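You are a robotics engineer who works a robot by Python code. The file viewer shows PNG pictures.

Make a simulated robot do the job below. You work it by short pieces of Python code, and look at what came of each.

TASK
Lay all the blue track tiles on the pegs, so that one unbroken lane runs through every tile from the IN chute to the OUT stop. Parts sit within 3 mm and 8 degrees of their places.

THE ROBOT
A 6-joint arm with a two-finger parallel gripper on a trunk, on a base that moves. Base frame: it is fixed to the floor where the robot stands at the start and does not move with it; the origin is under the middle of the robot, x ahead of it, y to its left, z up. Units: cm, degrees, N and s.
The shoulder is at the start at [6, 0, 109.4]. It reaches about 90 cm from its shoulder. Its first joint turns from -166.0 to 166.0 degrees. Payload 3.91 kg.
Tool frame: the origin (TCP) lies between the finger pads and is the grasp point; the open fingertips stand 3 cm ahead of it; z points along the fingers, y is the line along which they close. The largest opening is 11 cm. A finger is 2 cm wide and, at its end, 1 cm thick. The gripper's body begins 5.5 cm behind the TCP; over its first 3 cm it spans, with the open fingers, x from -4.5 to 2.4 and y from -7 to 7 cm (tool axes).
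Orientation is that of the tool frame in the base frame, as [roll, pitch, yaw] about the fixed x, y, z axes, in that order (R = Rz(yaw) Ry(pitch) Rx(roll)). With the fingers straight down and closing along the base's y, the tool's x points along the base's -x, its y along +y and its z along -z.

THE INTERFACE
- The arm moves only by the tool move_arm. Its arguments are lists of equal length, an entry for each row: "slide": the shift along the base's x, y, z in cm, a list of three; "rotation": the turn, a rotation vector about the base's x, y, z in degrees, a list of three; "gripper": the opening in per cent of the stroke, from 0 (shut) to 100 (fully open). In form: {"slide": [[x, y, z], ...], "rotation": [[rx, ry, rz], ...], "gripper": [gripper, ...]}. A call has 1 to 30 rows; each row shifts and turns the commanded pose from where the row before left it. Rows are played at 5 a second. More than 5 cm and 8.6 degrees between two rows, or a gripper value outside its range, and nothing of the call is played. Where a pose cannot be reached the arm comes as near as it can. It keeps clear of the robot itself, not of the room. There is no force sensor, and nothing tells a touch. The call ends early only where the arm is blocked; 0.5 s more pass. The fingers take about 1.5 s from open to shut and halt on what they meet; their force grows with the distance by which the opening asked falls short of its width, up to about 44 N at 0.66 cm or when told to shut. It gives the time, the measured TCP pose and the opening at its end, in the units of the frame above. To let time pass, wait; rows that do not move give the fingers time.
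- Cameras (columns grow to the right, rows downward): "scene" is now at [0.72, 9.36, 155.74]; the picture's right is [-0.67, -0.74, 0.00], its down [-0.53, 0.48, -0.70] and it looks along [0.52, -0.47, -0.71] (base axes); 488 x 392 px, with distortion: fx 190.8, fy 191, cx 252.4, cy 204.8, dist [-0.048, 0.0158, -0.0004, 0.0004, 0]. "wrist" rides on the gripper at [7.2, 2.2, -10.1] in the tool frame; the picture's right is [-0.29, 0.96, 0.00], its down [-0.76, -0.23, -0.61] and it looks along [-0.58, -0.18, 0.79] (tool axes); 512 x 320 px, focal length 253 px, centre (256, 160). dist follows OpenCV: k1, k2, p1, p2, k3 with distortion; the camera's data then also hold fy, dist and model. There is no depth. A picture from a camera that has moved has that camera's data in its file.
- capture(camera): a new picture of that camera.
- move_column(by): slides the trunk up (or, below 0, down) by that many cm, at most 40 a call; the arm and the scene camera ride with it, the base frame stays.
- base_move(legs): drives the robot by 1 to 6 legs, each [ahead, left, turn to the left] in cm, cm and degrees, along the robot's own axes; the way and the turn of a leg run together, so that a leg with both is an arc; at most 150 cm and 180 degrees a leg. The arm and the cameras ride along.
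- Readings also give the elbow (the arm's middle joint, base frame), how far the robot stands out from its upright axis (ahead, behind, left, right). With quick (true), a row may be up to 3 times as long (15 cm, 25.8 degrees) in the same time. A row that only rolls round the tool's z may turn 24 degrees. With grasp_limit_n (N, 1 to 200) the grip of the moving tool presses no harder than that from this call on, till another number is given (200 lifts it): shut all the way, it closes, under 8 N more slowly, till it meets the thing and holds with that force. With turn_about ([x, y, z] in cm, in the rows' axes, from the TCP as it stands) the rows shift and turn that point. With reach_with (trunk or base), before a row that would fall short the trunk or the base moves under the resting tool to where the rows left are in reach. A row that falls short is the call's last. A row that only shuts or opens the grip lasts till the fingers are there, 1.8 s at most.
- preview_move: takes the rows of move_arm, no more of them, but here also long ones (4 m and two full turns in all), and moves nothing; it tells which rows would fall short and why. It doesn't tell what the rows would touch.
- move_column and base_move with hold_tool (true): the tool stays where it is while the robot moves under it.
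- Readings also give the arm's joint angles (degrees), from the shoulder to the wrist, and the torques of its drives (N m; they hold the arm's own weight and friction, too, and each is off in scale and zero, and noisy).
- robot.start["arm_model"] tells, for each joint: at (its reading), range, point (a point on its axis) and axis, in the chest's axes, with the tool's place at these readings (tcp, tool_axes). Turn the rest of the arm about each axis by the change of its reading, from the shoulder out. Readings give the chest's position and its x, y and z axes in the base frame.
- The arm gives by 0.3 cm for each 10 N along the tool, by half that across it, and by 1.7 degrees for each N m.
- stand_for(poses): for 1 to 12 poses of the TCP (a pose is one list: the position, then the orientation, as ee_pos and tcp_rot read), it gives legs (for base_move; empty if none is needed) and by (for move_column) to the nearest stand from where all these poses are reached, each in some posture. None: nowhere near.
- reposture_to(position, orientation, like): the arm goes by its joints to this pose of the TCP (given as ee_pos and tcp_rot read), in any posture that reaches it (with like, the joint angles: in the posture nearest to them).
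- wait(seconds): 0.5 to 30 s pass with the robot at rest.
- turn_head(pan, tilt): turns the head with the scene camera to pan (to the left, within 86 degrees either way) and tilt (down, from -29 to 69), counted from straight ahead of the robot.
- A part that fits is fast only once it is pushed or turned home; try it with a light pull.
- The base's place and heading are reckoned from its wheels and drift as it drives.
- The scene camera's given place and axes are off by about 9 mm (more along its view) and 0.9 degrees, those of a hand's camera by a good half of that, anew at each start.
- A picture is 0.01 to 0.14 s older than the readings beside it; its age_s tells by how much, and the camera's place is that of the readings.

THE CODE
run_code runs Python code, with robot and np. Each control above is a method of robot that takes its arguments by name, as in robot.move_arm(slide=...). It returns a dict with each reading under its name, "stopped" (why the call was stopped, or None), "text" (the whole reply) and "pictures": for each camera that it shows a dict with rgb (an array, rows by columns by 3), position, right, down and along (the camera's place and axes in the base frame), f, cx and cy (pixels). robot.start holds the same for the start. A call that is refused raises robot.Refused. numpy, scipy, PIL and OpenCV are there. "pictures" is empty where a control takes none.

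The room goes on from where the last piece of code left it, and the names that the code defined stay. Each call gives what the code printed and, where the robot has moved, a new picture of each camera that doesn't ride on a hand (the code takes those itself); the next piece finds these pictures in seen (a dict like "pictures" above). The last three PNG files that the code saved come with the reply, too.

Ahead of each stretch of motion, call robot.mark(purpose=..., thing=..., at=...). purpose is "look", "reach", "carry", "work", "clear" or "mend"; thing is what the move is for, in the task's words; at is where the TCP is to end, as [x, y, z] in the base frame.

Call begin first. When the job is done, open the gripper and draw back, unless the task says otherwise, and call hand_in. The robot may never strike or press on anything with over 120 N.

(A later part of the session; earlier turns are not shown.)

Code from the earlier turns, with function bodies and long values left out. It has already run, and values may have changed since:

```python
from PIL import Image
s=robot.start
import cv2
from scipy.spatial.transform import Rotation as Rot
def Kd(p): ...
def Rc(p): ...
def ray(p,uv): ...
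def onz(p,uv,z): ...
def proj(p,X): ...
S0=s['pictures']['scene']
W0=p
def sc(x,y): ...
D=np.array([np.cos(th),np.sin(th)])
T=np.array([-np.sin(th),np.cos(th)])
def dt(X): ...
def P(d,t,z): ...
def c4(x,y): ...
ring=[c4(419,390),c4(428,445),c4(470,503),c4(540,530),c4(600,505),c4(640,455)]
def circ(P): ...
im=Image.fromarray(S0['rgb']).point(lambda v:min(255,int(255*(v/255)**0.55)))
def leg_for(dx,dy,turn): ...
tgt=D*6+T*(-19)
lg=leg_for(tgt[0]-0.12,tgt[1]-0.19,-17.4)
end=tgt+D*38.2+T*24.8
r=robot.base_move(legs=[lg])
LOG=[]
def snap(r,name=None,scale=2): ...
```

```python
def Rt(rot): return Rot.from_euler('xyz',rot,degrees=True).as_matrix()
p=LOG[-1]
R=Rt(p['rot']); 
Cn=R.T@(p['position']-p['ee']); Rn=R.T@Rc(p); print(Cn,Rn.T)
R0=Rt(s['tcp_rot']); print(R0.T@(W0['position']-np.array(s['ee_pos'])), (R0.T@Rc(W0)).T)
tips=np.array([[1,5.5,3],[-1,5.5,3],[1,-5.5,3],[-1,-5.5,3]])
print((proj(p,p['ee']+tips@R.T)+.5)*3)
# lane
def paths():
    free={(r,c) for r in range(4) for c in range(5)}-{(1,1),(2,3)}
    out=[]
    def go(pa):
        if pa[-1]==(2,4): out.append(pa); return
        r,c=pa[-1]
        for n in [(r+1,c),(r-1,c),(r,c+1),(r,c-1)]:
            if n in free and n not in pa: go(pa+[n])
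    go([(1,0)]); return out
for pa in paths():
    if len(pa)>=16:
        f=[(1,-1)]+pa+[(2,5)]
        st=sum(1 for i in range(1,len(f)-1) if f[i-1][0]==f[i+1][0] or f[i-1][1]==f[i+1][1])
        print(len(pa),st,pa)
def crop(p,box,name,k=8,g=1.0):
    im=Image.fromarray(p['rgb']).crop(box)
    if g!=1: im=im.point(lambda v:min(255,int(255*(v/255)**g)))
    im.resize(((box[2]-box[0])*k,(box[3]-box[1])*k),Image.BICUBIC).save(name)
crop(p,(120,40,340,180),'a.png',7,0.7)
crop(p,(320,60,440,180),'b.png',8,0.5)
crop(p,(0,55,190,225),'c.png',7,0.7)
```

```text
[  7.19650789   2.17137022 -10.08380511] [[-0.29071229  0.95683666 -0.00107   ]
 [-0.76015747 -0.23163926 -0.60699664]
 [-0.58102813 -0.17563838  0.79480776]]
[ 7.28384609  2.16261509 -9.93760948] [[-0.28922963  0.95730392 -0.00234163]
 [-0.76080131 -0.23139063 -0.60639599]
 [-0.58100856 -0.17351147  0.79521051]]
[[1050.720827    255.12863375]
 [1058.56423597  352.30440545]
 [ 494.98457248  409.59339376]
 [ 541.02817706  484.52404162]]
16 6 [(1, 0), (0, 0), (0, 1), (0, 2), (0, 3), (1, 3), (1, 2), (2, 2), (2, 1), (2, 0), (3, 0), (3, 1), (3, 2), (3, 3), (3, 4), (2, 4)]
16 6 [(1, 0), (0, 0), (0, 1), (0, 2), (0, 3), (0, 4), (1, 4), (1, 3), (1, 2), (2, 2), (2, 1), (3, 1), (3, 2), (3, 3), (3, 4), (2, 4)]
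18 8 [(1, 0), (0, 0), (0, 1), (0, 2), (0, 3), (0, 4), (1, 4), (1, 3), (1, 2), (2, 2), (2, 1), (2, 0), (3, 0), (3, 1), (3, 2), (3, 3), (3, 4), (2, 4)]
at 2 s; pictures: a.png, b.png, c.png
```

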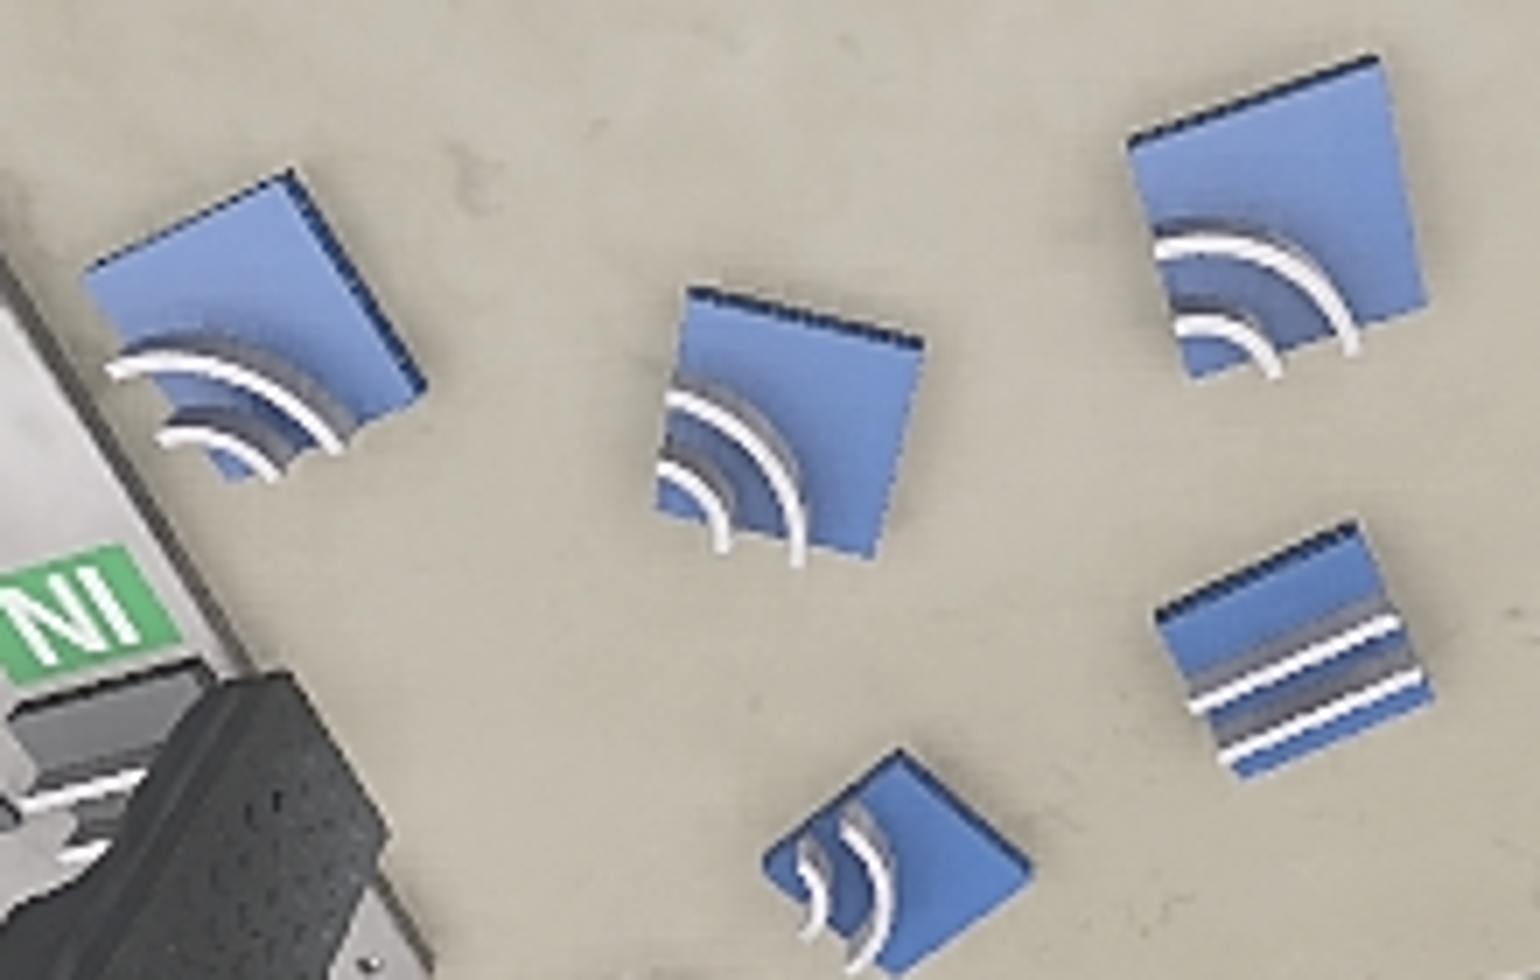

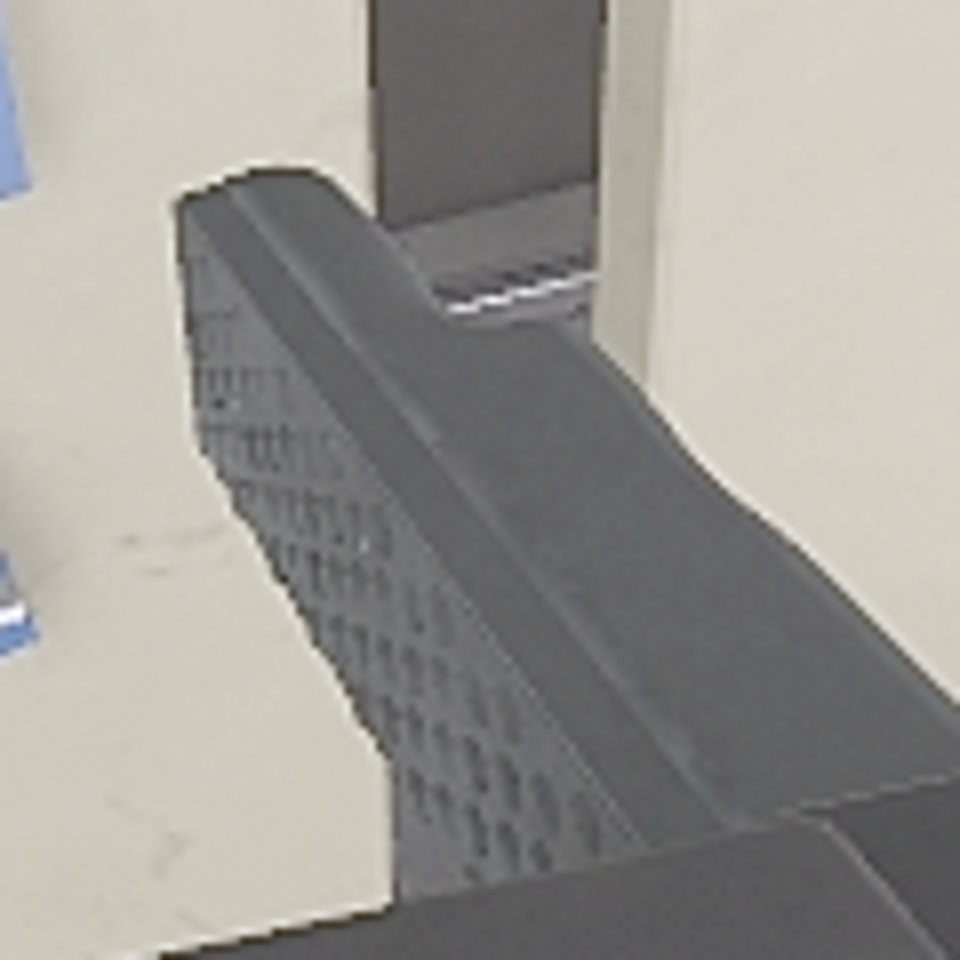

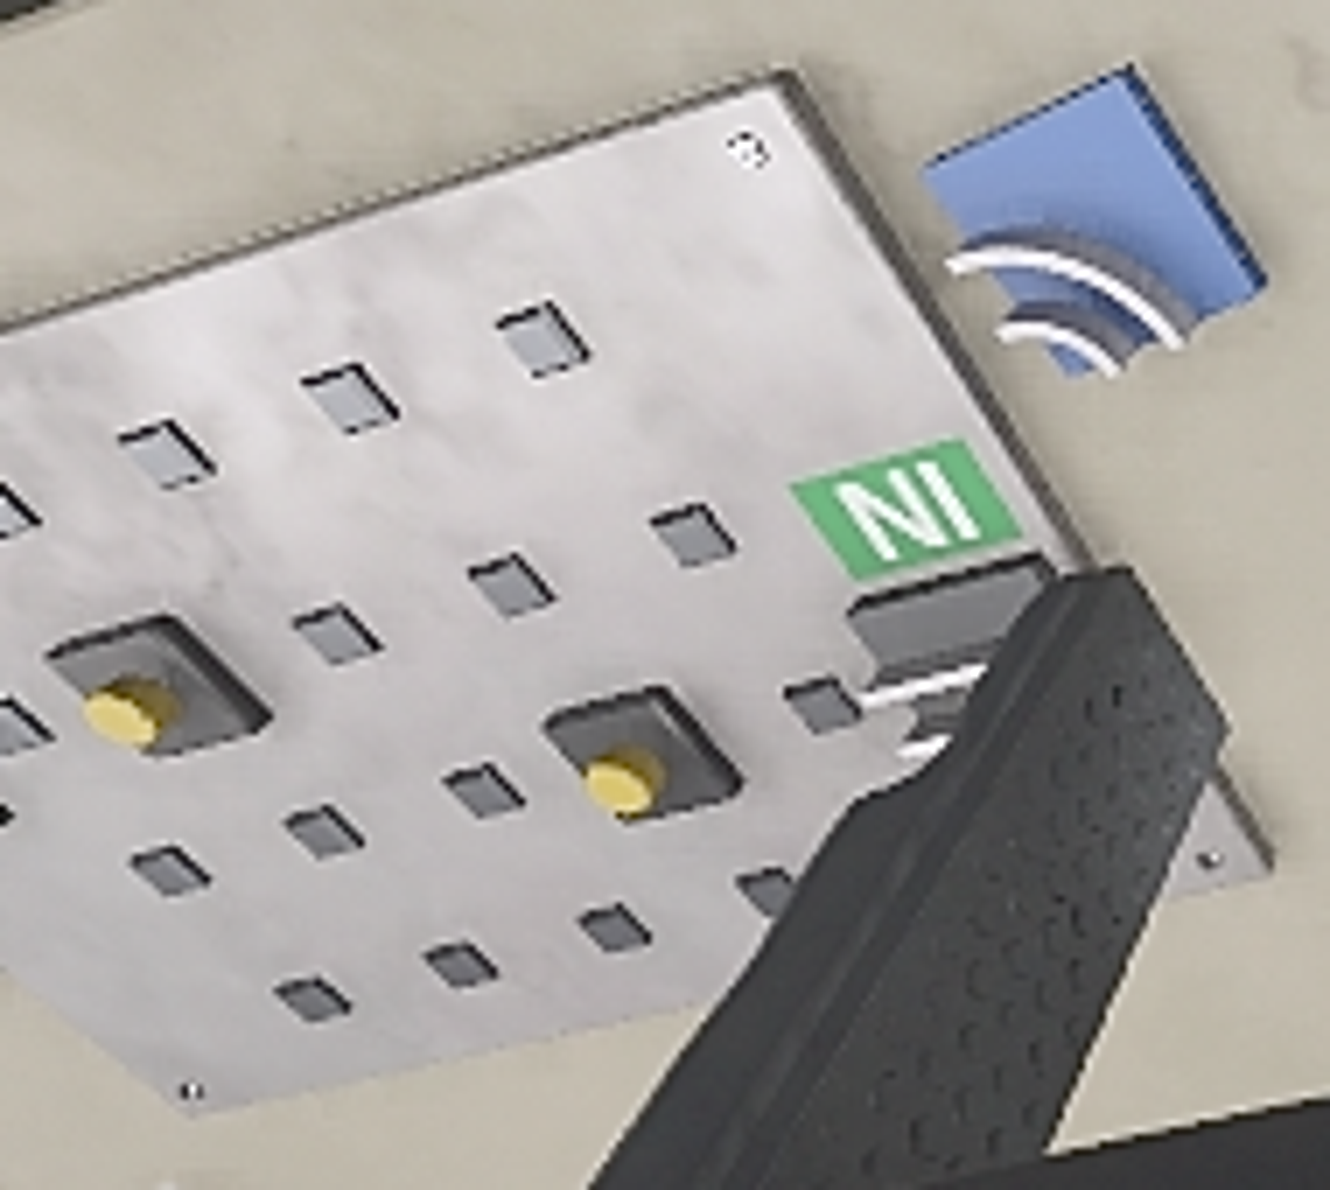

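```python
from scipy.optimize import least_squares
from scipy.ndimage import map_coordinates, gaussian_filter
RW=Rot.from_euler('z',-17.3,degrees=True).as_matrix()   # work frame (d,t,z) -> base
def Rz(a): return Rot.from_euler('z',a,degrees=True).as_matrix()
def camW(p,dl=None):
    C=RW.T@np.array(p['position'],float); R=RW.T@Rot.from_matrix(Rc(p)).as_matrix()
    if dl is not None:
        C=C+R@np.array(dl[:3]); R=R@Rot.from_rotvec(np.radians(dl[3:6])).as_matrix()
    return C,R
F=252.9
def pj(cam,X):
    c=(np.asarray(X,float).reshape(-1,3)-cam[0])@cam[1]
    return np.c_[F*c[:,0]/c[:,2]+255.5,F*c[:,1]/c[:,2]+159.5]
def bp(cam,uv,z):
    uv=np.asarray(uv,float).reshape(-1,2)
    v=np.c_[(uv[:,0]-255.5)/F,(uv[:,1]-159.5)/F,np.ones(len(uv))]@cam[1].T
    return cam[0]+v*((z-cam[0][2])/v[:,2])[:,None]
def cu(box,k,pts): return np.array(pts,float)/k+np.array(box[:2])-0.5
p=LOG[0]
# tile B, A corners (top face) in both pictures
B1=cu((120,40),7,[(688,299),(922,353),(873,558)]); B0=cu((0,90),5,[(328,274),(477,336),(453,424)])
A1=cu((120,40),7,[(283,183),(418,400)]); A0=cu((0,90),5,[(50,153),(143,283)])
def tri(cams,uvs):
    A=np.zeros((3,3));b=np.zeros(3)
    for cam,uv in zip(cams,uvs):
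        v=cam[1]@np.array([(uv[0]-255.5)/F,(uv[1]-159.5)/F,1]); v/=np.linalg.norm(v)
        M=np.eye(3)-np.outer(v,v);A+=M;b+=M@cam[0]
    X=np.linalg.solve(A,b); return X,[np.linalg.norm(pj(c,X)[0]-u).round(1) for c,u in zip(cams,uvs)]
for u1,u0 in zip(np.r_[B1,A1],np.r_[B0,A0]): print(tri([camW(p),camW(W0)],[u1,u0]))
pg=cu((0,55),7,[(538,342),(346,402),(162,457),(688,538),(506,588),(333,637),(817,708),(479,792),(320,833),(166,872),(611,929),(457,966),(308,1000)])
for z in (86,86.5,87): print(z,bp(camW(p),pg,z)[:,:2].round(2).tolist())
cor={'A':[(283,183),(418,400),(228,482),(84,277)],'B':[(688,299),(922,353),(873,558),(655,510)],'C':[(1128,153),(1380,68),(1428,303),(1190,380)],'S':[(1155,627),(1358,535),(1436,698),(1240,779)],'E':[(897,760),(1030,880),(893,977),(762,868)]}
for k,v in cor.items():
    X=bp(camW(p),cu((120,40),7,v),86.8); print(k,X.mean(0).round(2),np.linalg.norm(X-np.roll(X,1,0),axis=1).round(2),X[:,:2].round(1).tolist())
```

```text
(array([50.3959198 , -3.36148786, 85.93509374]), [np.float64(0.8), np.float64(0.7)])
(array([53.25961652,  1.76285445, 86.25067069]), [np.float64(0.7), np.float64(0.6)])
(array([58.37362658, -1.28797442, 86.04272812]), [np.float64(0.3), np.float64(0.3)])
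(array([ 44.99284112, -11.48140446,  85.89648206]), [np.float64(0.7), np.float64(0.7)])
(array([ 50.73309856, -10.82372687,  86.20554033]), [np.float64(0.7), np.float64(0.7)])
86 [[46.45, -29.4], [46.39, -35.46], [46.28, -41.47], [52.56, -29.52], [52.45, -35.56], [52.39, -41.57], [58.68, -29.68], [58.42, -41.71], [58.34, -47.73], [58.24, -53.75], [64.51, -41.75], [64.44, -47.87], [64.3, -53.93]]
86.5 [[46.34, -28.96], [46.28, -34.96], [46.17, -40.9], [52.38, -29.09], [52.27, -35.06], [52.21, -41.0], [58.42, -29.25], [58.17, -41.13], [58.09, -47.08], [57.99, -53.03], [64.19, -41.17], [64.12, -47.22], [63.98, -53.21]]
87 [[46.23, -28.53], [46.17, -34.45], [46.06, -40.33], [52.19, -28.66], [52.09, -34.55], [52.03, -40.42], [58.17, -28.81], [57.92, -40.55], [57.84, -46.43], [57.74, -52.31], [63.87, -40.6], [63.8, -46.57], [63.66, -52.49]]
A [ 47.88 -13.72  86.8 ] [5.7  5.73 5.75 5.74] [[44.7, -11.1], [50.4, -10.6], [51.0, -16.3], [45.3, -16.8]]
B [53.96 -2.18 86.8 ] [5.76 5.78 5.8  5.8 ] [[50.0, -3.2], [52.9, 1.8], [57.9, -1.2], [55.0, -6.1]]
C [52.54 10.75 86.8 ] [5.77 5.8  5.69 5.91] [[49.8, 7.7], [49.6, 13.5], [55.3, 13.8], [55.5, 7.9]]
S [64.41  9.   86.8 ] [5.79 5.84 5.83 5.9 ] [[62.2, 5.5], [61.0, 11.2], [66.7, 12.5], [67.8, 6.7]]
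E [68.27 -3.88 86.8 ] [5.72 5.91 5.76 5.83] [[64.3, -2.6], [69.7, -0.1], [72.2, -5.2], [66.9, -7.7]]
at 2 s; pictures: none, as the robot has not moved
```

```python
from scipy.spatial.transform import Slerp
Rdown=np.diag([-1.,1.,-1.])
def Rtool(psi): return Rz(psi)@Rdown       # in W
ST={'r':r}
def cur():
    r=ST['r']; return RW.T@np.array(r['ee_pos'],float), RW.T@Rt(r['tcp_rot'])
def psi_of(R): return np.degrees(np.arctan2(-R[1,0],-R[0,0]))
GR={'g':100.}
def curve(pts,rad=4.0):
    pts=[np.array(q,float) for q in pts]; out=[pts[0]]
    for i in range(1,len(pts)-1):
        a,b,c=pts[i-1],pts[i],pts[i+1]
        la,lc=np.linalg.norm(b-a),np.linalg.norm(c-b)
        ra=min(rad,la*(0.6 if i==1 else 0.5)); rc=min(rad*1.5,lc*(0.6 if i==len(pts)-2 else 0.5))
        p0=b+(a-b)/la*ra; p2=b+(c-b)/lc*rc
        for u in np.linspace(0,1,12): out.append((1-u)**2*p0+2*u*(1-u)*b+u*u*p2)
    out.append(pts[-1]); out=np.array(out)
    sl=np.r_[0,np.cumsum(np.linalg.norm(np.diff(out,axis=0),axis=1))]
    return out,sl
def plan(pts,Rfun,g0,g1,vmax=4.4,wmax=8.2,nmin=2,rot_win=(0,1),g_win=(0,1),rad=4.0):
    cv,sl=curve(pts,rad); L=sl[-1]
    for n in range(nmin,80):
        k=np.arange(n)+0.5; ramp=min(2.5,n/2)
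        v=np.minimum(1,np.minimum(k/ramp,(n-k)/ramp)); u=np.r_[0,np.cumsum(v)]/v.sum()
        Pp=np.array([np.interp(u*L,sl,cv[:,j]) for j in range(3)]).T
        ur=np.clip((u-rot_win[0])/(rot_win[1]-rot_win[0]),0,1)
        Rs=[Rfun(x) for x in ur]
        sd=np.diff(Pp,axis=0)@RW.T
        ro=np.array([RW@Rot.from_matrix(Rs[i+1]@Rs[i].T).as_rotvec(degrees=True) for i in range(n)])
        if np.linalg.norm(sd,axis=1).max()<=vmax and np.linalg.norm(ro,axis=1).max()<=wmax: break
    ug=np.clip((u[1:]-g_win[0])/(g_win[1]-g_win[0]),0,1)
    return dict(slide=sd.tolist(),rotation=ro.tolist(),gripper=(g0+(g1-g0)*ug).tolist())
def Rpath(R0,R1,dpsi=None):
    if dpsi is None:
        rv=Rot.from_matrix(R1@R0.T).as_rotvec()
        return lambda u: Rot.from_rotvec(rv*u).as_matrix()@R0
    rv=Rot.from_matrix(Rz(-dpsi)@R1@R0.T).as_rotvec()
    return lambda u: Rz(dpsi*u)@Rot.from_rotvec(rv*u).as_matrix()@R0
def play(rows,**kw):
    n=len(rows['slide'])
    for i in range(0,n,30):
        r=robot.move_arm(**{k:v[i:i+30] for k,v in rows.items()},**kw); ST['r']=r
        if r['stopped']: print('STOPPED',r['stopped']); break
    GR['g']=rows['gripper'][-1]
    X,R=cur(); print('n',n,'t',r['clock'],'at',X.round(2),'psi %.1f'%psi_of(R),'zax',R[:,2].round(3),'w',r['width'],'q',r['joint angles'],'tq',r['joint torques'])
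    return r
def mark(pu,th,X): robot.mark(purpose=pu,thing=th,at=[round(float(x),1) for x in RW@np.array(X,float)])
def u2(a): return np.array([np.cos(np.radians(a)),np.sin(np.radians(a)),0])
X,R=cur()
cB=np.array([54.15,-2.3,86.3]); phB=-75.3
G=cB+u2(phB)*1.38
mark('reach','blue track tile',G+[0,0,3.3])
rows=plan([X,G+[0,0,11]],Rpath(R,Rtool(phB+90)),100,40,g_win=(0,0.7))
print(robot.preview_move(**rows)['text'])
r=play(rows)
p=snap(r,'a.png',3)
print(RW@cur()[1] is None, Rt(p['rot']).T@(p['position']-p['ee']))
```

```text
every row is in reach
n 9 t 4.7 at [54.54 -3.8  97.73] psi 14.8 zax [-0.007 -0.002 -1.   ] w 4.41 q [-20.4, 37.5, 0.0, 88.0, 0.0, 54.7, 5.7] tq [0.76, -14.46, -0.55, -7.89, 0.0, 0.19, -0.06]
False [ 7.23029147  2.18966768 -9.70976007]
at 5 s; pictures: scene, a.png
```

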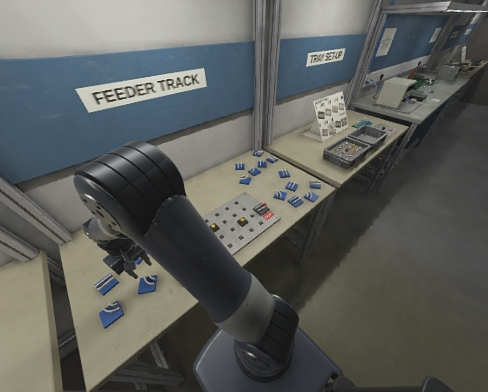

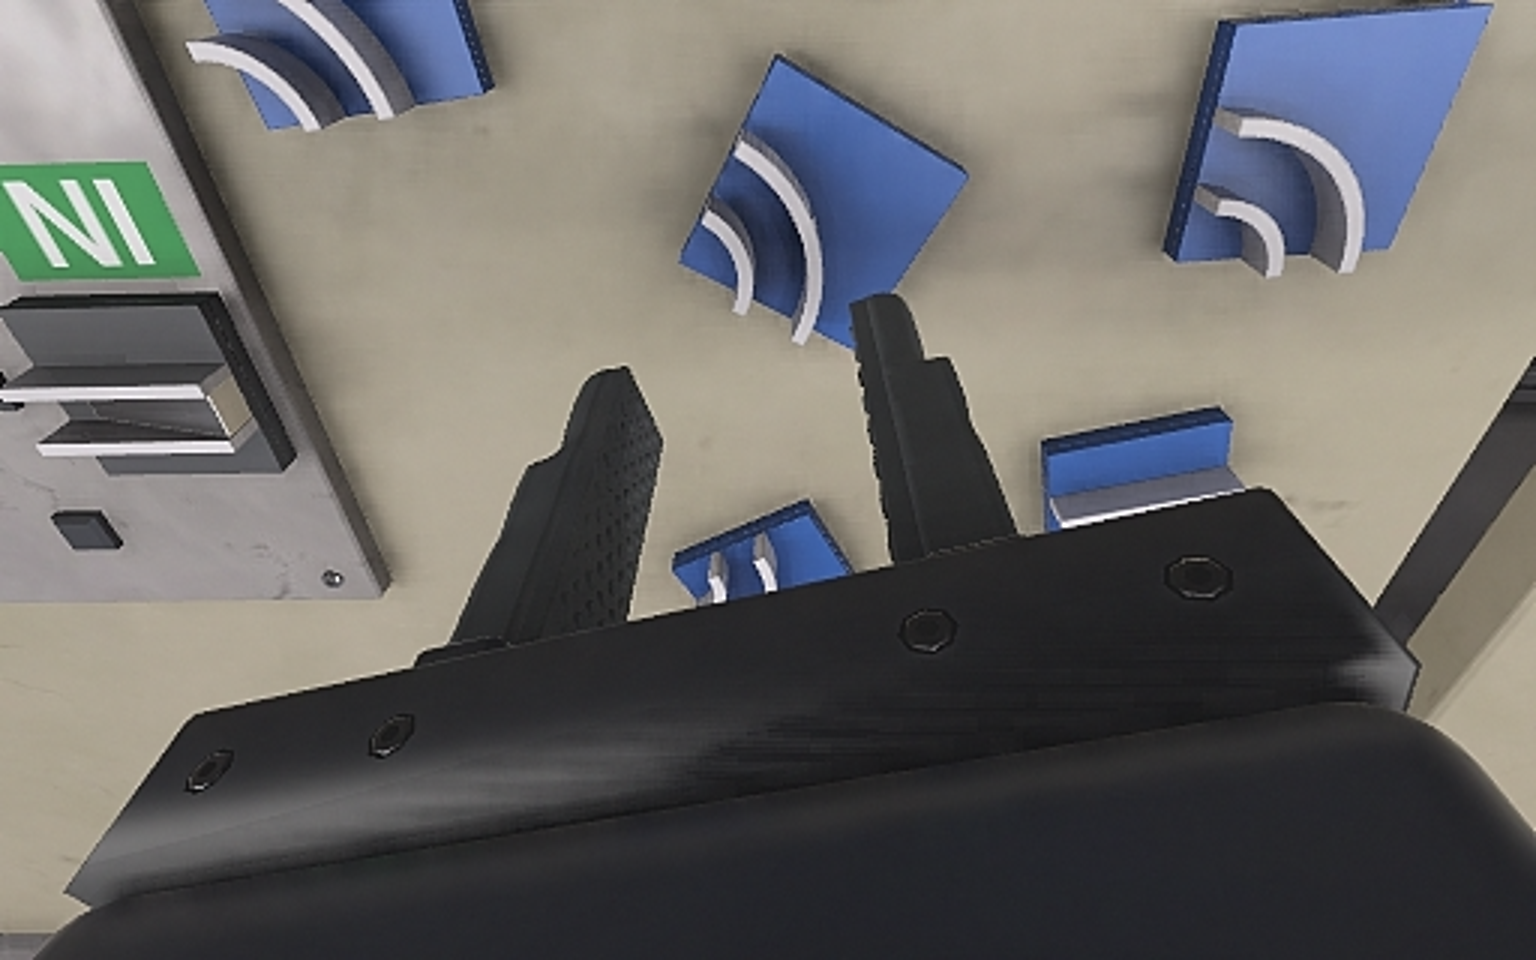

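```python
p1=LOG[-1]
p=snap(r); print(p1['position'],p['position'],p1['along'],p['along'],p['age_s'])
p=snap(r); print(p['position'],p['along'],p['right'],p['age_s'], np.abs(p['rgb'].astype(float)-LOG[-2]['rgb']).mean())
print(r['text'])
print(Rt(p['rot']).T@(p['position']-p['ee']), (Rt(p['rot']).T@Rc(p)).T)
crop(p,(190,10,340,160),'a.png',8,0.6)
crop(p,(380,0,512,110),'b.png',10,0.7)
crop(p,(0,50,140,210),'c.png',8,0.7)
```

```text
[ 43.88 -17.35 107.49] [ 43.88 -17.35 107.49] [ 0.5679 -0.2032 -0.7977] [ 0.5679 -0.2032 -0.7977] 0.051
[ 43.88 -17.35 107.49] [ 0.5679 -0.2032 -0.7977] [ 0.3318  0.9434 -0.0041] 0.051 1.2251851399739584
clock: 4.7
ee_pos: [50.94, -19.85, 97.73]
tcp_rot: [180.0, -0.4, 177.5]
width: 4.41
joint angles: [-20.4, 37.5, 0.0, 88.0, 0.0, 54.7, 5.7]
joint torques: [0.76, -14.46, -0.55, -7.89, 0.0, 0.19, -0.06]
elbow: [25.54, -21.21, 140.15]
joints allow a turn about the tool's z of: [160.0, -170.0]
trunk travel left (down, up): [-53.4, 5.6]
robot x, y, heading: [-0.26, -20.52, -17.3]
stands out: [54.1, 29.6, 29.6, 29.6]
chest position: [-0.05, -20.62, 109.4]
chest axes: [[0.9549, -0.2969, -0.0007], [0.2969, 0.9549, -0.0008], [0.0009, 0.0005, 1.0]]
head pan, tilt: [-42.3, 45.3]
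[ 7.23029147  2.18966768 -9.70976007] [[-0.29035522  0.956975    0.00207301]
 [-0.75979537 -0.22919186 -0.60841916]
 [-0.58177785 -0.17823515  0.7936578 ]]
at 5 s; pictures: a.png, b.png, c.png
```

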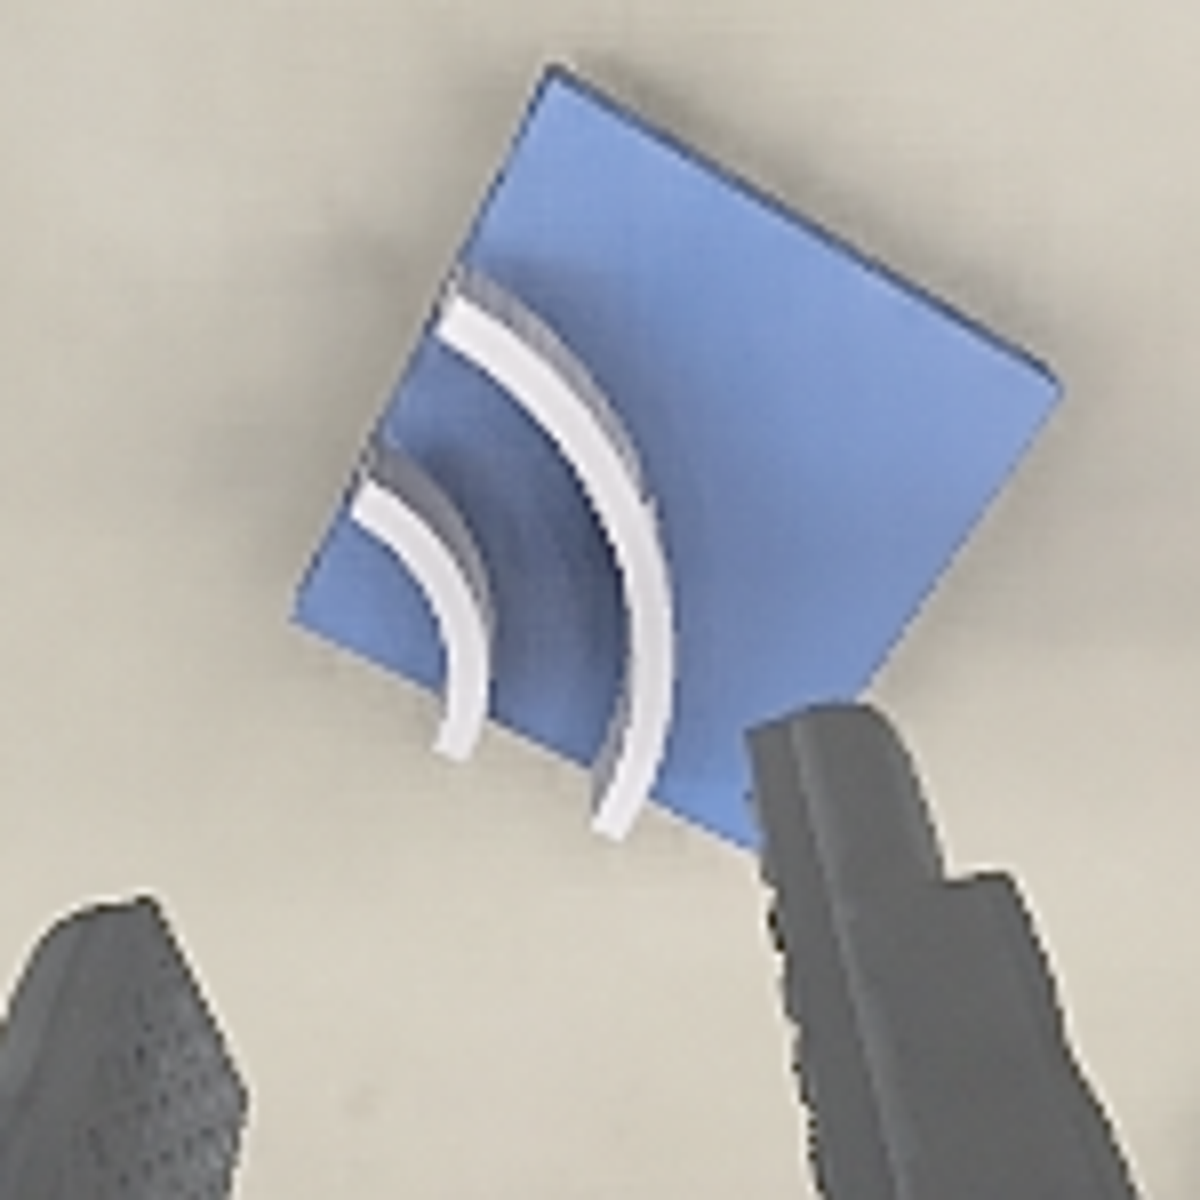

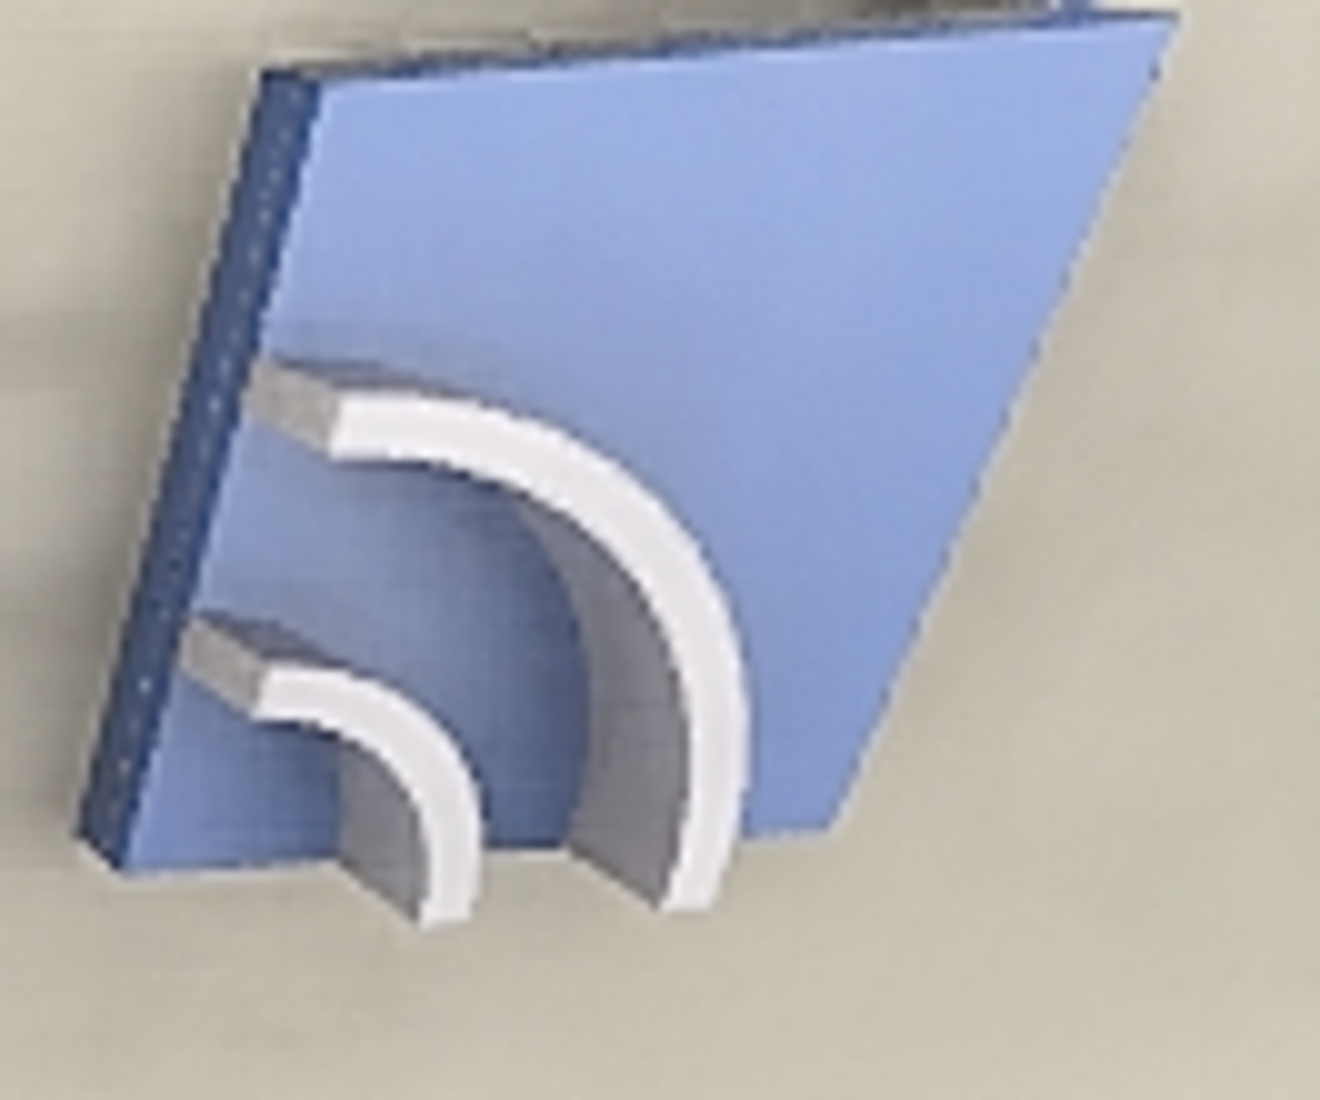

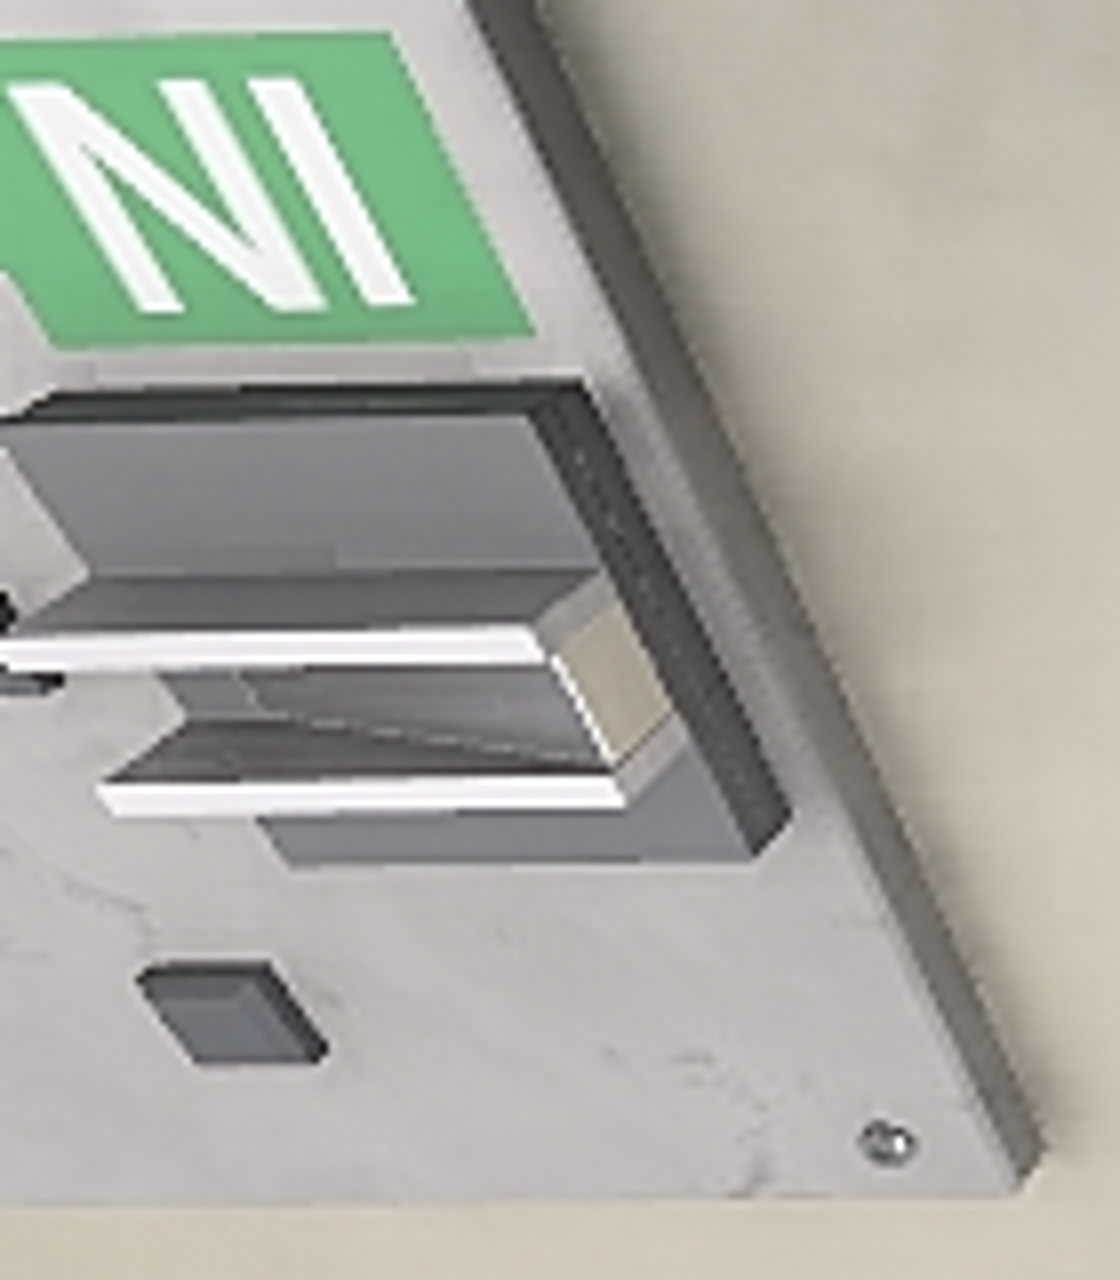

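```python
lib=r'''
SH=dict(a=2.9,hb=0.8,hr=1.4,g=0.85,w=0.2,c=3.0,pit=6.0,s0=0.8,s1=0.55,h1=0.25,h2=0.5)
MC=np.array([7.2,2.2,-10.1])
MR=Rot.from_matrix(np.array([[-0.2901,0.9570,0],[-0.7602,-0.2305,-0.6073],[-0.5812,-0.1762,0.7945]]).T).as_matrix()
def toolW(p):
    C,R=camW(p); Rt_=R@MR.T; return C-Rt_@MC,Rt_
def tile_samples(kind,sh):
    a,hb,hr,g,w,c=[sh[k] for k in ('a','hb','hr','g','w','c')]
    Ps=[];Ns=[];Ty=[]
    u=np.linspace(-0.92,0.92,22)
    for n in [(1,0),(0,1),(-1,0),(0,-1)]:
        n=np.array([n[0],n[1],0.]); t=np.array([-n[1],n[0],0])
        for ty,z in ((0,0),(1,-hb)):
            Ps.append(n*a+np.outer(u*a,t)+[0,0,z]); Ns.append(np.tile(n,(len(u),1))); Ty+= [ty]*len(u)
    for sg in (-1,1):
        for sw in (-1,1):
            if kind=='S':
                Ps.append(np.c_[u*a,np.full(len(u),sg*g+sw*w),np.full(len(u),hr)]); Ns.append(np.tile([0,sw,0.],(len(u),1))); Ty+=[2]*len(u)
            else:
                an=np.radians(np.linspace(188,262,12 if sg<0 else 20)); rr=c+sg*g+sw*w
                e=np.c_[np.cos(an),np.sin(an),0*an]
                Ps.append(np.array([c,c,hr])+rr*e); Ns.append(sw*e); Ty+=[2]*len(an)
    return np.vstack(Ps),np.vstack(Ns),np.array(Ty)
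def box(c,h,R=np.eye(3)):
    N=np.vstack([R.T,-R.T]); return N,N@np.array(c,float)+np.r_[h,h]
def tile_solids(kind,sh):
    a,hb,hr,g,w,c=[sh[k] for k in ('a','hb','hr','g','w','c')]
    out=[box([0,0,-hb/2],[a,a,hb/2])]
    for sg in (-1,1):
        if kind=='S': out.append(box([0,sg*g,hr/2],[a,w,hr/2]))
        else:
            rr=c+sg*g
            for an in np.linspace(180,270,7)[:-1]+7.5:
                out.append(box(np.array([c,c,hr/2])+rr*u2(an),[w*0.9,rr*0.125,hr/2],Rz(an)))
    return out
def xf(sol,X,R): return [(N@R.T,b+(N@R.T)@X) for N,b in sol]
def grip_solids(p,m=0.12):
    X,R=toolW(p); w=p['width']/2; o=[]
    for s_ in (-1,1):
        o.append(box([0,s_*(w+0.5),0.5],[1+m,0.5+m,2.5+m]))
        o.append(box([0,s_*(w+0.8),-2.6],[1.1+m,0.8+m,3.6+m]))
    return xf(o,X,R)
def hits(C,P,sols,eps=0.06):
    V=P-C; L=np.linalg.norm(V,axis=1); V=V/L[:,None]; hid=np.zeros(len(P),bool)
    for N,b in sols:
        den=V@N.T; num=b-N@C
        with np.errstate(divide='ignore',invalid='ignore'): t=num/den
        t0=np.where(den<0,t,-1e9).max(1); t1=np.where(den>0,t,1e9).min(1)
        hid|=(t1-t0>eps)&(t0<L-2*eps)&(t1>0)
    return hid
def bodyfree(uv,m=4):
    u,v=uv[:,0],uv[:,1]
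    lim=np.interp(u,[0,22,64,138,142,420,473,474,512],[330,297,238,220,215,162,221,330,330])
    return (u>m)&(u<511-m)&(v>m)&(v<np.minimum(lim,319)-m)
def imgf(p):
    if 'imf' not in p: p['imf']=gaussian_filter(p['rgb'].astype(np.float32),(0.5,0.5,0))
    return p['imf']
def search(p,uv,n,rng,sign=None,thr=6,chan=None):
    im=imgf(p); s_=np.arange(-rng-2,rng+2.01,0.25); t=np.c_[-n[:,1],n[:,0]]
    pr=0
    for k in (-1,0,1):
        xy=uv[:,None,:]+n[:,None,:]*s_[None,:,None]+k*t[:,None,:]
        pr=pr+np.stack([map_coordinates(im[...,ch],[xy[...,1],xy[...,0]],order=1,mode='nearest') for ch in range(3)],-1)/3
    gr=(pr[:,6:]-pr[:,:-6])/1.5; sg=s_[3:-3]
    if chan is None: G=np.linalg.norm(gr,axis=2)/1.73
    else: G=np.einsum('nsc,nc->ns',gr,chan)
    Wt=G*np.exp(-0.5*(sg/(rng*1.2))**2)*(np.abs(sg)<=rng)
    i=Wt.argmax(1); ar=np.arange(len(uv)); ok=(G[ar,i]>thr)&(np.abs(sg[i])<rng-0.2)
    idx=np.clip(i[:,None]+np.arange(-4,5),0,len(sg)-1); gg=np.maximum(G[ar[:,None],idx]-0.5*G[ar,i][:,None],0)
    off=(gg*sg[idx]).sum(1)/(gg.sum(1)+1e-9)
    ins=pr[ar,np.clip(i+3-7,0,len(s_)-1)]; out=pr[ar,np.clip(i+3+7,0,len(s_)-1)]
    return uv+n*off[:,None],ok,ins,out
def norm2(cam,P,N,up=np.array([0,0,1.])):
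    Tn=np.cross(up,N); uv=pj(cam,P); t=pj(cam,P+0.01*Tn)-uv; t/=np.linalg.norm(t,axis=1)[:,None]
    n=np.c_[-t[:,1],t[:,0]]; o=pj(cam,P+0.01*N)-uv; n*=np.sign((n*o).sum(1))[:,None]
    return uv,n
def blue(c): return (c[...,2]-c[...,0])>0.22*c[...,2]+4
def match_tile(p,cam,kind,X,R,sh,rng,others=[]):
    P,N,Ty=tile_samples(kind,sh); Pw=P@R.T+X; Nw=N@R.T
    uv,n=norm2(cam,Pw,Nw,R[:,2])
    sols=xf(tile_solids(kind,sh),X,R)+grip_solids(p)+others
    V=cam[0]-Pw; facing=(V*Nw).sum(1)>0
    vis=bodyfree(uv)&((Pw-cam[0])@cam[1][:,2]>3)&~hits(cam[0],Pw,sols)
    wid=np.abs(((pj(cam,Pw-np.outer(np.where(Ty==1,-1,1),R[:,2])*sh['hb'])-uv)*n).sum(1))
    vis&=~((Ty==1)&~facing); vis&=~((Ty<2)&facing&(wid<3))
    ch=np.zeros((len(P),3))
    ch[(Ty==0)&facing]=[-.2,-.3,-.5]; ch[(Ty==0)&~facing]=[0.7,0,-0.7]; ch[Ty==1]=[.45,.35,.2]; ch[Ty==2]=[-.5,-.4,-.1]
    idx=np.where(vis)[0]
    if len(idx)==0: return idx,np.zeros((0,2)),np.zeros((0,2))
    m,ok,ins,out=search(p,uv[idx],n[idx],rng,chan=ch[idx])
    t=Ty[idx]
    ok&=np.where(t==2,(~blue(ins))&(ins.mean(1)>120),blue(ins))
    ok&=~((t==0)&~facing[idx]&(blue(out)|(out.mean(1)<70)))
    ok&=~((t==0)&facing[idx]&(out[:,2]-out[:,0]<8))
    return idx[ok],m[ok],n[idx][ok]
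PEGS=[(r_,c_) for r_ in range(4) for c_ in range(5) if (r_,c_) not in [(1,1),(2,3)]]
def cell_local(rc,sh=SH): return np.array([(1.5-rc[0])*sh['pit'],(2-rc[1])*sh['pit'],0])
def peg_samples(sh):
    Ps=[];Ns=[];Ty=[];Id=[]; u=np.array([-.55,0,.55])
    for k,rc in enumerate(PEGS):
        o=cell_local(rc,sh)
        for n in [(1,0),(0,1),(-1,0),(0,-1)]:
            n=np.array([n[0],n[1],0.]); t=np.array([-n[1],n[0],0])
            for ty,s_,z in ((0,sh['s0'],0),(1,sh['s0'],sh['h1']),(2,sh['s1'],sh['h2'])):
                Ps.append(o+n*s_+np.outer(u*s_,t)+[0,0,z]); Ns.append(np.tile(n,(3,1))); Ty+=[ty]*3; Id+=[k]*3
    return np.vstack(Ps),np.vstack(Ns),np.array(Ty),np.array(Id)
def board_solids(X,R):
    o=[box(cell_local(rc)+[0,0,h/2],[a,a,h/2]) for rc,a,h in [((1,1),2.2,1.0),((2,3),2.2,1.0),((1,1),1.1,3.2),((2,3),1.1,3.2),((1,-1),3,1),((2,5),3,1)]]
    o+=[box(cell_local(rc)+[0,0,1.3],[3,1.3,1.3],Rz(90)) for rc in [(1,-1),(2,5)]]
    return xf(o,X,R)
def match_pegs(p,cam,X,R,sh,rng,others=[],skip=()):
    P,N,Ty,Id=peg_samples(sh); Pw=P@R.T+X; Nw=N@R.T
    uv,n=norm2(cam,Pw,Nw)
    V=cam[0]-Pw; vn=(V*Nw).sum(1); facing=vn>0
    chf=vn*(sh['h2']-sh['h1'])+V[:,2]*(sh['s0']-sh['s1'])>0
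    vis=np.where(Ty==0,facing,np.where(Ty==1,~facing&chf,~facing&~chf))
    vis&=bodyfree(uv)&((Pw-cam[0])@cam[1][:,2]>3)&~np.isin(Id,[PEGS.index(k) for k in skip])
    sols=grip_solids(p,0.25)+board_solids(X,R)+others
    vis&=~hits(cam[0],Pw,sols)&~hits(cam[0],Pw+0.25*Nw,sols)
    idx=np.where(vis)[0]
    if len(idx)==0: return idx,np.zeros((0,2)),np.zeros((0,2))
    m,ok,ins,out=search(p,uv[idx],n[idx],rng,chan=np.tile([1/3,1/3,1/3],(len(idx),1)),thr=14)
    ok&=(~blue(out))&(~blue(ins))
    return idx[ok],m[ok],n[idx][ok]
def overlay(p,pts,name,box_=None,k=3,meas=None):
    box_=box_ or (0,0,512,320)
    im=np.array(Image.fromarray(p['rgb']).crop(box_).resize(((box_[2]-box_[0])*k,(box_[3]-box_[1])*k),Image.BICUBIC))
    for q,col in ((pts,(255,0,0)),(meas,(0,255,0))):
        if q is None: continue
        for u in q:
            if np.abs(u).max()<2000: cv2.circle(im,tuple(np.round(((u+.5-box_[:2])*k-.5)*16).astype(int).tolist()),int(16*max(1,k/4)),col,-1,cv2.LINE_AA,4)
    Image.fromarray(im).save(name)
def fit_tile(p,kind,X,R,dl,sh=SH,mode='xyy',rngs=(6,4,3,2,2),others=[],prior=None):
    cam=camW(p,dl); P=tile_samples(kind,sh)[0]; X0,R0=np.array(X,float),R
    ids={'xyy':[0,1,5],'xyzy':[0,1,2,5],'all':[0,1,2,3,4,5]}[mode]
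    def pose(x):
        v=np.zeros(6); v[ids]=x; return X0+v[:3],Rot.from_rotvec(np.radians(v[3:])).as_matrix()@R0
    x=np.zeros(len(ids))
    for rng in rngs:
        Xc,Rc_=pose(x); idx,m,n=match_tile(p,cam,kind,Xc,Rc_,sh,rng,others)
        if len(idx)<12: return Xc,Rc_,dict(n=len(idx),rms=9)
        def res(x):
            Xc,Rc_=pose(x); e=((pj(cam,P[idx]@Rc_.T+Xc)-m)*n).sum(1)
            return e if prior is None else np.r_[e,x*np.array(prior)]
        so=least_squares(res,x,loss='soft_l1',f_scale=0.4); x=so.x
    Xc,Rc_=pose(x); e=so.fun[:len(idx)]
    return Xc,Rc_,dict(n=len(idx),rms=float(np.sqrt(np.mean(np.minimum(e**2,4)))),m=m,uv=pj(cam,P[idx]@Rc_.T+Xc))
def yaw_of(R): return np.degrees(np.arctan2(R[1,0],R[0,0]))
'''
open('lib.py','w').write(lib); exec(lib)
PA,PB=LOG[0],LOG[-1]
print(toolW(PA)[0],toolW(PB)[0],toolW(W0)[0],toolW(PB)[1][:,2],toolW(PA)[1][:,2])
# manual calibration: finger tips + corners in two views
FT=[(11.02,1,1,cu((320,60),8,[(175,203)])[0]),(11.02,-1,1,cu((320,60),8,[(197,450)])[0]),(11.02,1,-1,cu((0,55),7,[(1130,568)])[0]),(11.02,-1,-1,cu((0,55),7,[(1228,728)])[0]),
    (4.41,1,1,cu((190,10),8,[(745,733)])[0]),(4.41,1,-1,cu((190,10),8,[(152,897)])[0]),(4.41,-1,-1,cu((190,10),8,[(247,1095)])[0])]
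def camT(dl): return MC+MR@np.array(dl[:3]),MR@Rot.from_rotvec(np.radians(dl[3:6])).as_matrix()
def fres(dl,hw,e): return np.concatenate([pj(camT(dl),[sx*hw,sy*(w/2+e),3])[0]-uv for w,sx,sy,uv in FT])
pairs=[(cu((120,40),7,[(688,299)])[0],cu((190,10),8,[(556,78)])[0]),(cu((120,40),7,[(922,353)])[0],cu((190,10),8,[(1064,392)])[0]),(cu((120,40),7,[(655,510)])[0],cu((190,10),8,[(291,620)])[0]),
 (cu((120,40),7,[(1128,153)])[0],cu((380,0),10,[(322,92)])[0]),(cu((120,40),7,[(1380,68)])[0],cu((380,0),10,[(1183,20)])[0]),(cu((120,40),7,[(1428,303)])[0],cu((380,0),10,[(833,830)])[0]),(cu((120,40),7,[(1190,380)])[0],cu((380,0),10,[(124,877)])[0]),
 (cu((120,40),7,[(228,482)])[0],cu((0,0),3,[(269,129)])[0]),(cu((120,40),7,[(418,400)])[0],cu((0,0),3,[(482,94)])[0]),(cu((120,40),7,[(1155,627)])[0],cu((0,0),3,[(1046,454)])[0]),(cu((120,40),7,[(1358,535)])[0],cu((0,0),3,[(1232,422)])[0])]
def res(x):
    dl=x[:6]; ca,cb=camW(PA,dl),camW(PB,dl)
    e=[(pj(ca,bp(cb,b,x[8]))[0]-a) for a,b in pairs]
    return np.r_[fres(dl,x[6],x[7])/0.5,np.concatenate(e)/0.5,dl[:3]/0.4,dl[3:]/0.4,x[7]/0.05]
so=least_squares(res,np.r_[np.zeros(6),1,0,86.3]); print(so.x.round(3),so.fun.round(1))
print(np.sqrt(np.diag(np.linalg.inv(so.jac.T@so.jac))).round(3))
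DL=so.x[:6].copy(); ZT=so.x[8]; print(camT(DL)[0])
print([tri([camW(PA,DL),camW(PB,DL)],q)[0].round(2) for q in pairs])
# heights from tile C
cb=camW(PB,DL)
def height(uvtop,uvbase,z):
    X=bp(cb,uvbase,z)[0]; so=least_squares(lambda h:pj(cb,X+[0,0,h[0]])[0]-uvtop,[1.]); return so.x.round(2),so.fun.round(1),X.round(2)
q=cu((380,0),10,[(424,925),(338,848),(665,910),(567,848),(74,835),(124,877),(255,718),(182,658),(330,458),(245,415)])
for i in range(0,10,2): print(height(q[i],q[i+1],ZT))
print(bp(cb,cu((380,0),10,[(124,877),(833,830),(424,925),(472,920),(665,910),(715,908)]),ZT+np.array([0,0,1.4,1.4,1.4,1.4])).round(2))
```

```text
[ 44.19549027   5.20736637 118.4505768 ] [54.52236802 -3.84532186 97.35044558] [ 29.07015734  35.20286067 118.45851543] [-0.00543871 -0.00392007 -0.99997753] [-1.04554411e-04 -6.02241526e-04 -9.99999813e-01]
[ 4.7800e-01  1.6900e-01 -4.2600e-01  2.7200e-01 -4.8000e-01 -1.6300e-01
  9.5600e-01  6.9000e-02  8.6628e+01] [-0.3  0.3  0.5 -1.1 -1.  -0.9 -0.   0.  -0.6  0.5  0.9  0.2  0.7  0.9
  0.2 -0.3  0.1  0.1 -0.   0.5 -0.2 -0.4  0.4 -1.5 -0.9  0.6  0.3 -0.2
  0.2  0.7  0.1  0.5 -0.8 -0.7  0.1 -0.2  1.2  0.4 -1.1  0.7 -1.2 -0.4
  1.4]
[0.028 0.028 0.092 0.081 0.088 0.138 0.014 0.027 0.105]
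[  7.1804638    2.69394587 -10.54158144]
[array([49.86, -3.15, 86.72]), array([52.85,  1.88, 86.65]), array([54.99, -6.21, 86.46]), array([49.62,  7.9 , 86.63]), array([49.41, 13.74, 86.75]), array([55.28, 14.07, 86.5 ]), array([55.43,  8.09, 86.69]), array([ 51.04, -16.76,  86.29]), array([ 50.41, -10.84,  86.34]), array([62.2 ,  5.64, 86.48]), array([60.95, 11.41, 86.64])]
(array([1.53]), array([ 0.6, -0.9]), array([55.26,  9.86, 86.63]))
(array([1.41]), array([-0.1,  0.1]), array([55.33, 11.8 , 86.63]))
(array([-1.04]), array([ 0.1, -0.1]), array([55.46,  8.12, 86.63]))
(array([1.37]), array([ 0.5, -0.7]), array([53.61,  8.07, 86.63]))
(array([1.37]), array([ 0.1, -0.1]), array([51.77,  8.01, 86.63]))
[[55.46  8.12 86.63]
 [55.25 13.97 86.63]
 [55.39  9.92 88.03]
 [55.36 10.29 88.03]
 [55.32 11.81 88.03]
 [55.32 12.2  88.03]]
at 5 s; pictures: none, as the robot has not moved
```

```python
SH.update(hb=1.0,hr=1.4,g=0.95,w=0.2)
TI={'A':['C',47.8,-13.8,-40-45],'B':['C',53.95,-2.2,-75.3-45],'C':['C',52.5,10.95,-44-45],'S':['S',64.4,9.1,101.5],'E':['C',68.3,-3.9,-110-45]}
ca=camW(PA,DL)
X=bp(ca,cu((0,0),3,[(627,550),(699,571),(606,597)]),ZT); print(X)
cF=(X[1]+X[2])/2; dF=X[0]-cF; TI['F']=['C',cF[0],cF[1],np.degrees(np.arctan2(dF[1],dF[0]))-45]
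al=[];me=[]
for k,v in TI.items():
    Xc,Rc_,inf=fit_tile(PA,v[0],[v[1],v[2],ZT],Rz(v[3]),DL,rngs=(4,3,2,2)); print(k,Xc.round(2),round(yaw_of(Rc_),1),inf['n'],round(inf['rms'],2))
    v[1:]=[Xc[0],Xc[1],yaw_of(Rc_)]; al.append(inf['uv']); me.append(inf['m'])
Xp=bp(ca,pg,ZT+0.2); rcs=[(3,0),(3,1),(3,2),(2,0),(2,1),(2,2),(1,0),(1,2),(1,3),(1,4),(0,2),(0,3),(0,4)]
so=least_squares(lambda x:np.concatenate([(Rz(x[2])@cell_local(rc)*x[3]+[x[0],x[1],0]-q)[:2] for rc,q in zip(rcs,Xp)]),[55,-41,0,1]); print(so.x)
BD=[so.x[0],so.x[1],ZT-0.2,so.x[2]]
idx,m,n=match_pegs(PA,ca,np.array(BD[:3]),Rz(BD[3]),SH,3); print(len(idx))
overlay(PA,np.vstack(al+[pj(ca,peg_samples(SH)[0][idx]@Rz(BD[3]).T+BD[:3])]),'a.png',(0,40,340,220),4,np.vstack(me+[m]))
al=[];me=[]
for k in 'ABCSE':
    v=TI[k]; Xc,Rc_,inf=fit_tile(PB,v[0],[v[1],v[2],ZT],Rz(v[3]),DL,rngs=(5,3,2,2)); print(k,Xc.round(2),round(yaw_of(Rc_),1),inf['n'],round(inf['rms'],2))
    if 'uv' in inf: al.append(inf['uv']); me.append(inf['m'])
overlay(PB,np.vstack(al),'b.png',(0,0,512,220),3,np.vstack(me))
```

```text
[[ 70.8507983  -14.00047979  86.62780469]
 [ 74.45756237  -9.542645    86.62780469]
 [ 75.02869764 -17.62594728  86.62780469]]
A [ 47.73 -13.94  86.63] -84.0 87 0.14
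B [53.93 -2.15 86.63] -120.8 114 0.19
C [52.48 10.98 86.63] -88.7 116 0.22
S [64.48  9.11 86.63] 101.8 121 0.19
E [68.47 -3.93 86.63] -154.2 100 0.16
F [ 74.91 -13.62  86.63] 140.6 54 0.22
[ 54.90498042 -41.27317234  -0.938834     1.0068982 ]
153
A [ 47.8  -13.92  86.63] -84.2 72 0.38
B [53.95 -2.14 86.63] -121.0 91 0.18
C [52.41 10.92 86.63] -88.1 137 0.32
S [64.35  9.2  86.63] 102.1 51 0.19
E [68.42 -3.89 86.63] -153.4 45 0.18
at 5 s; pictures: a.png, b.png
```

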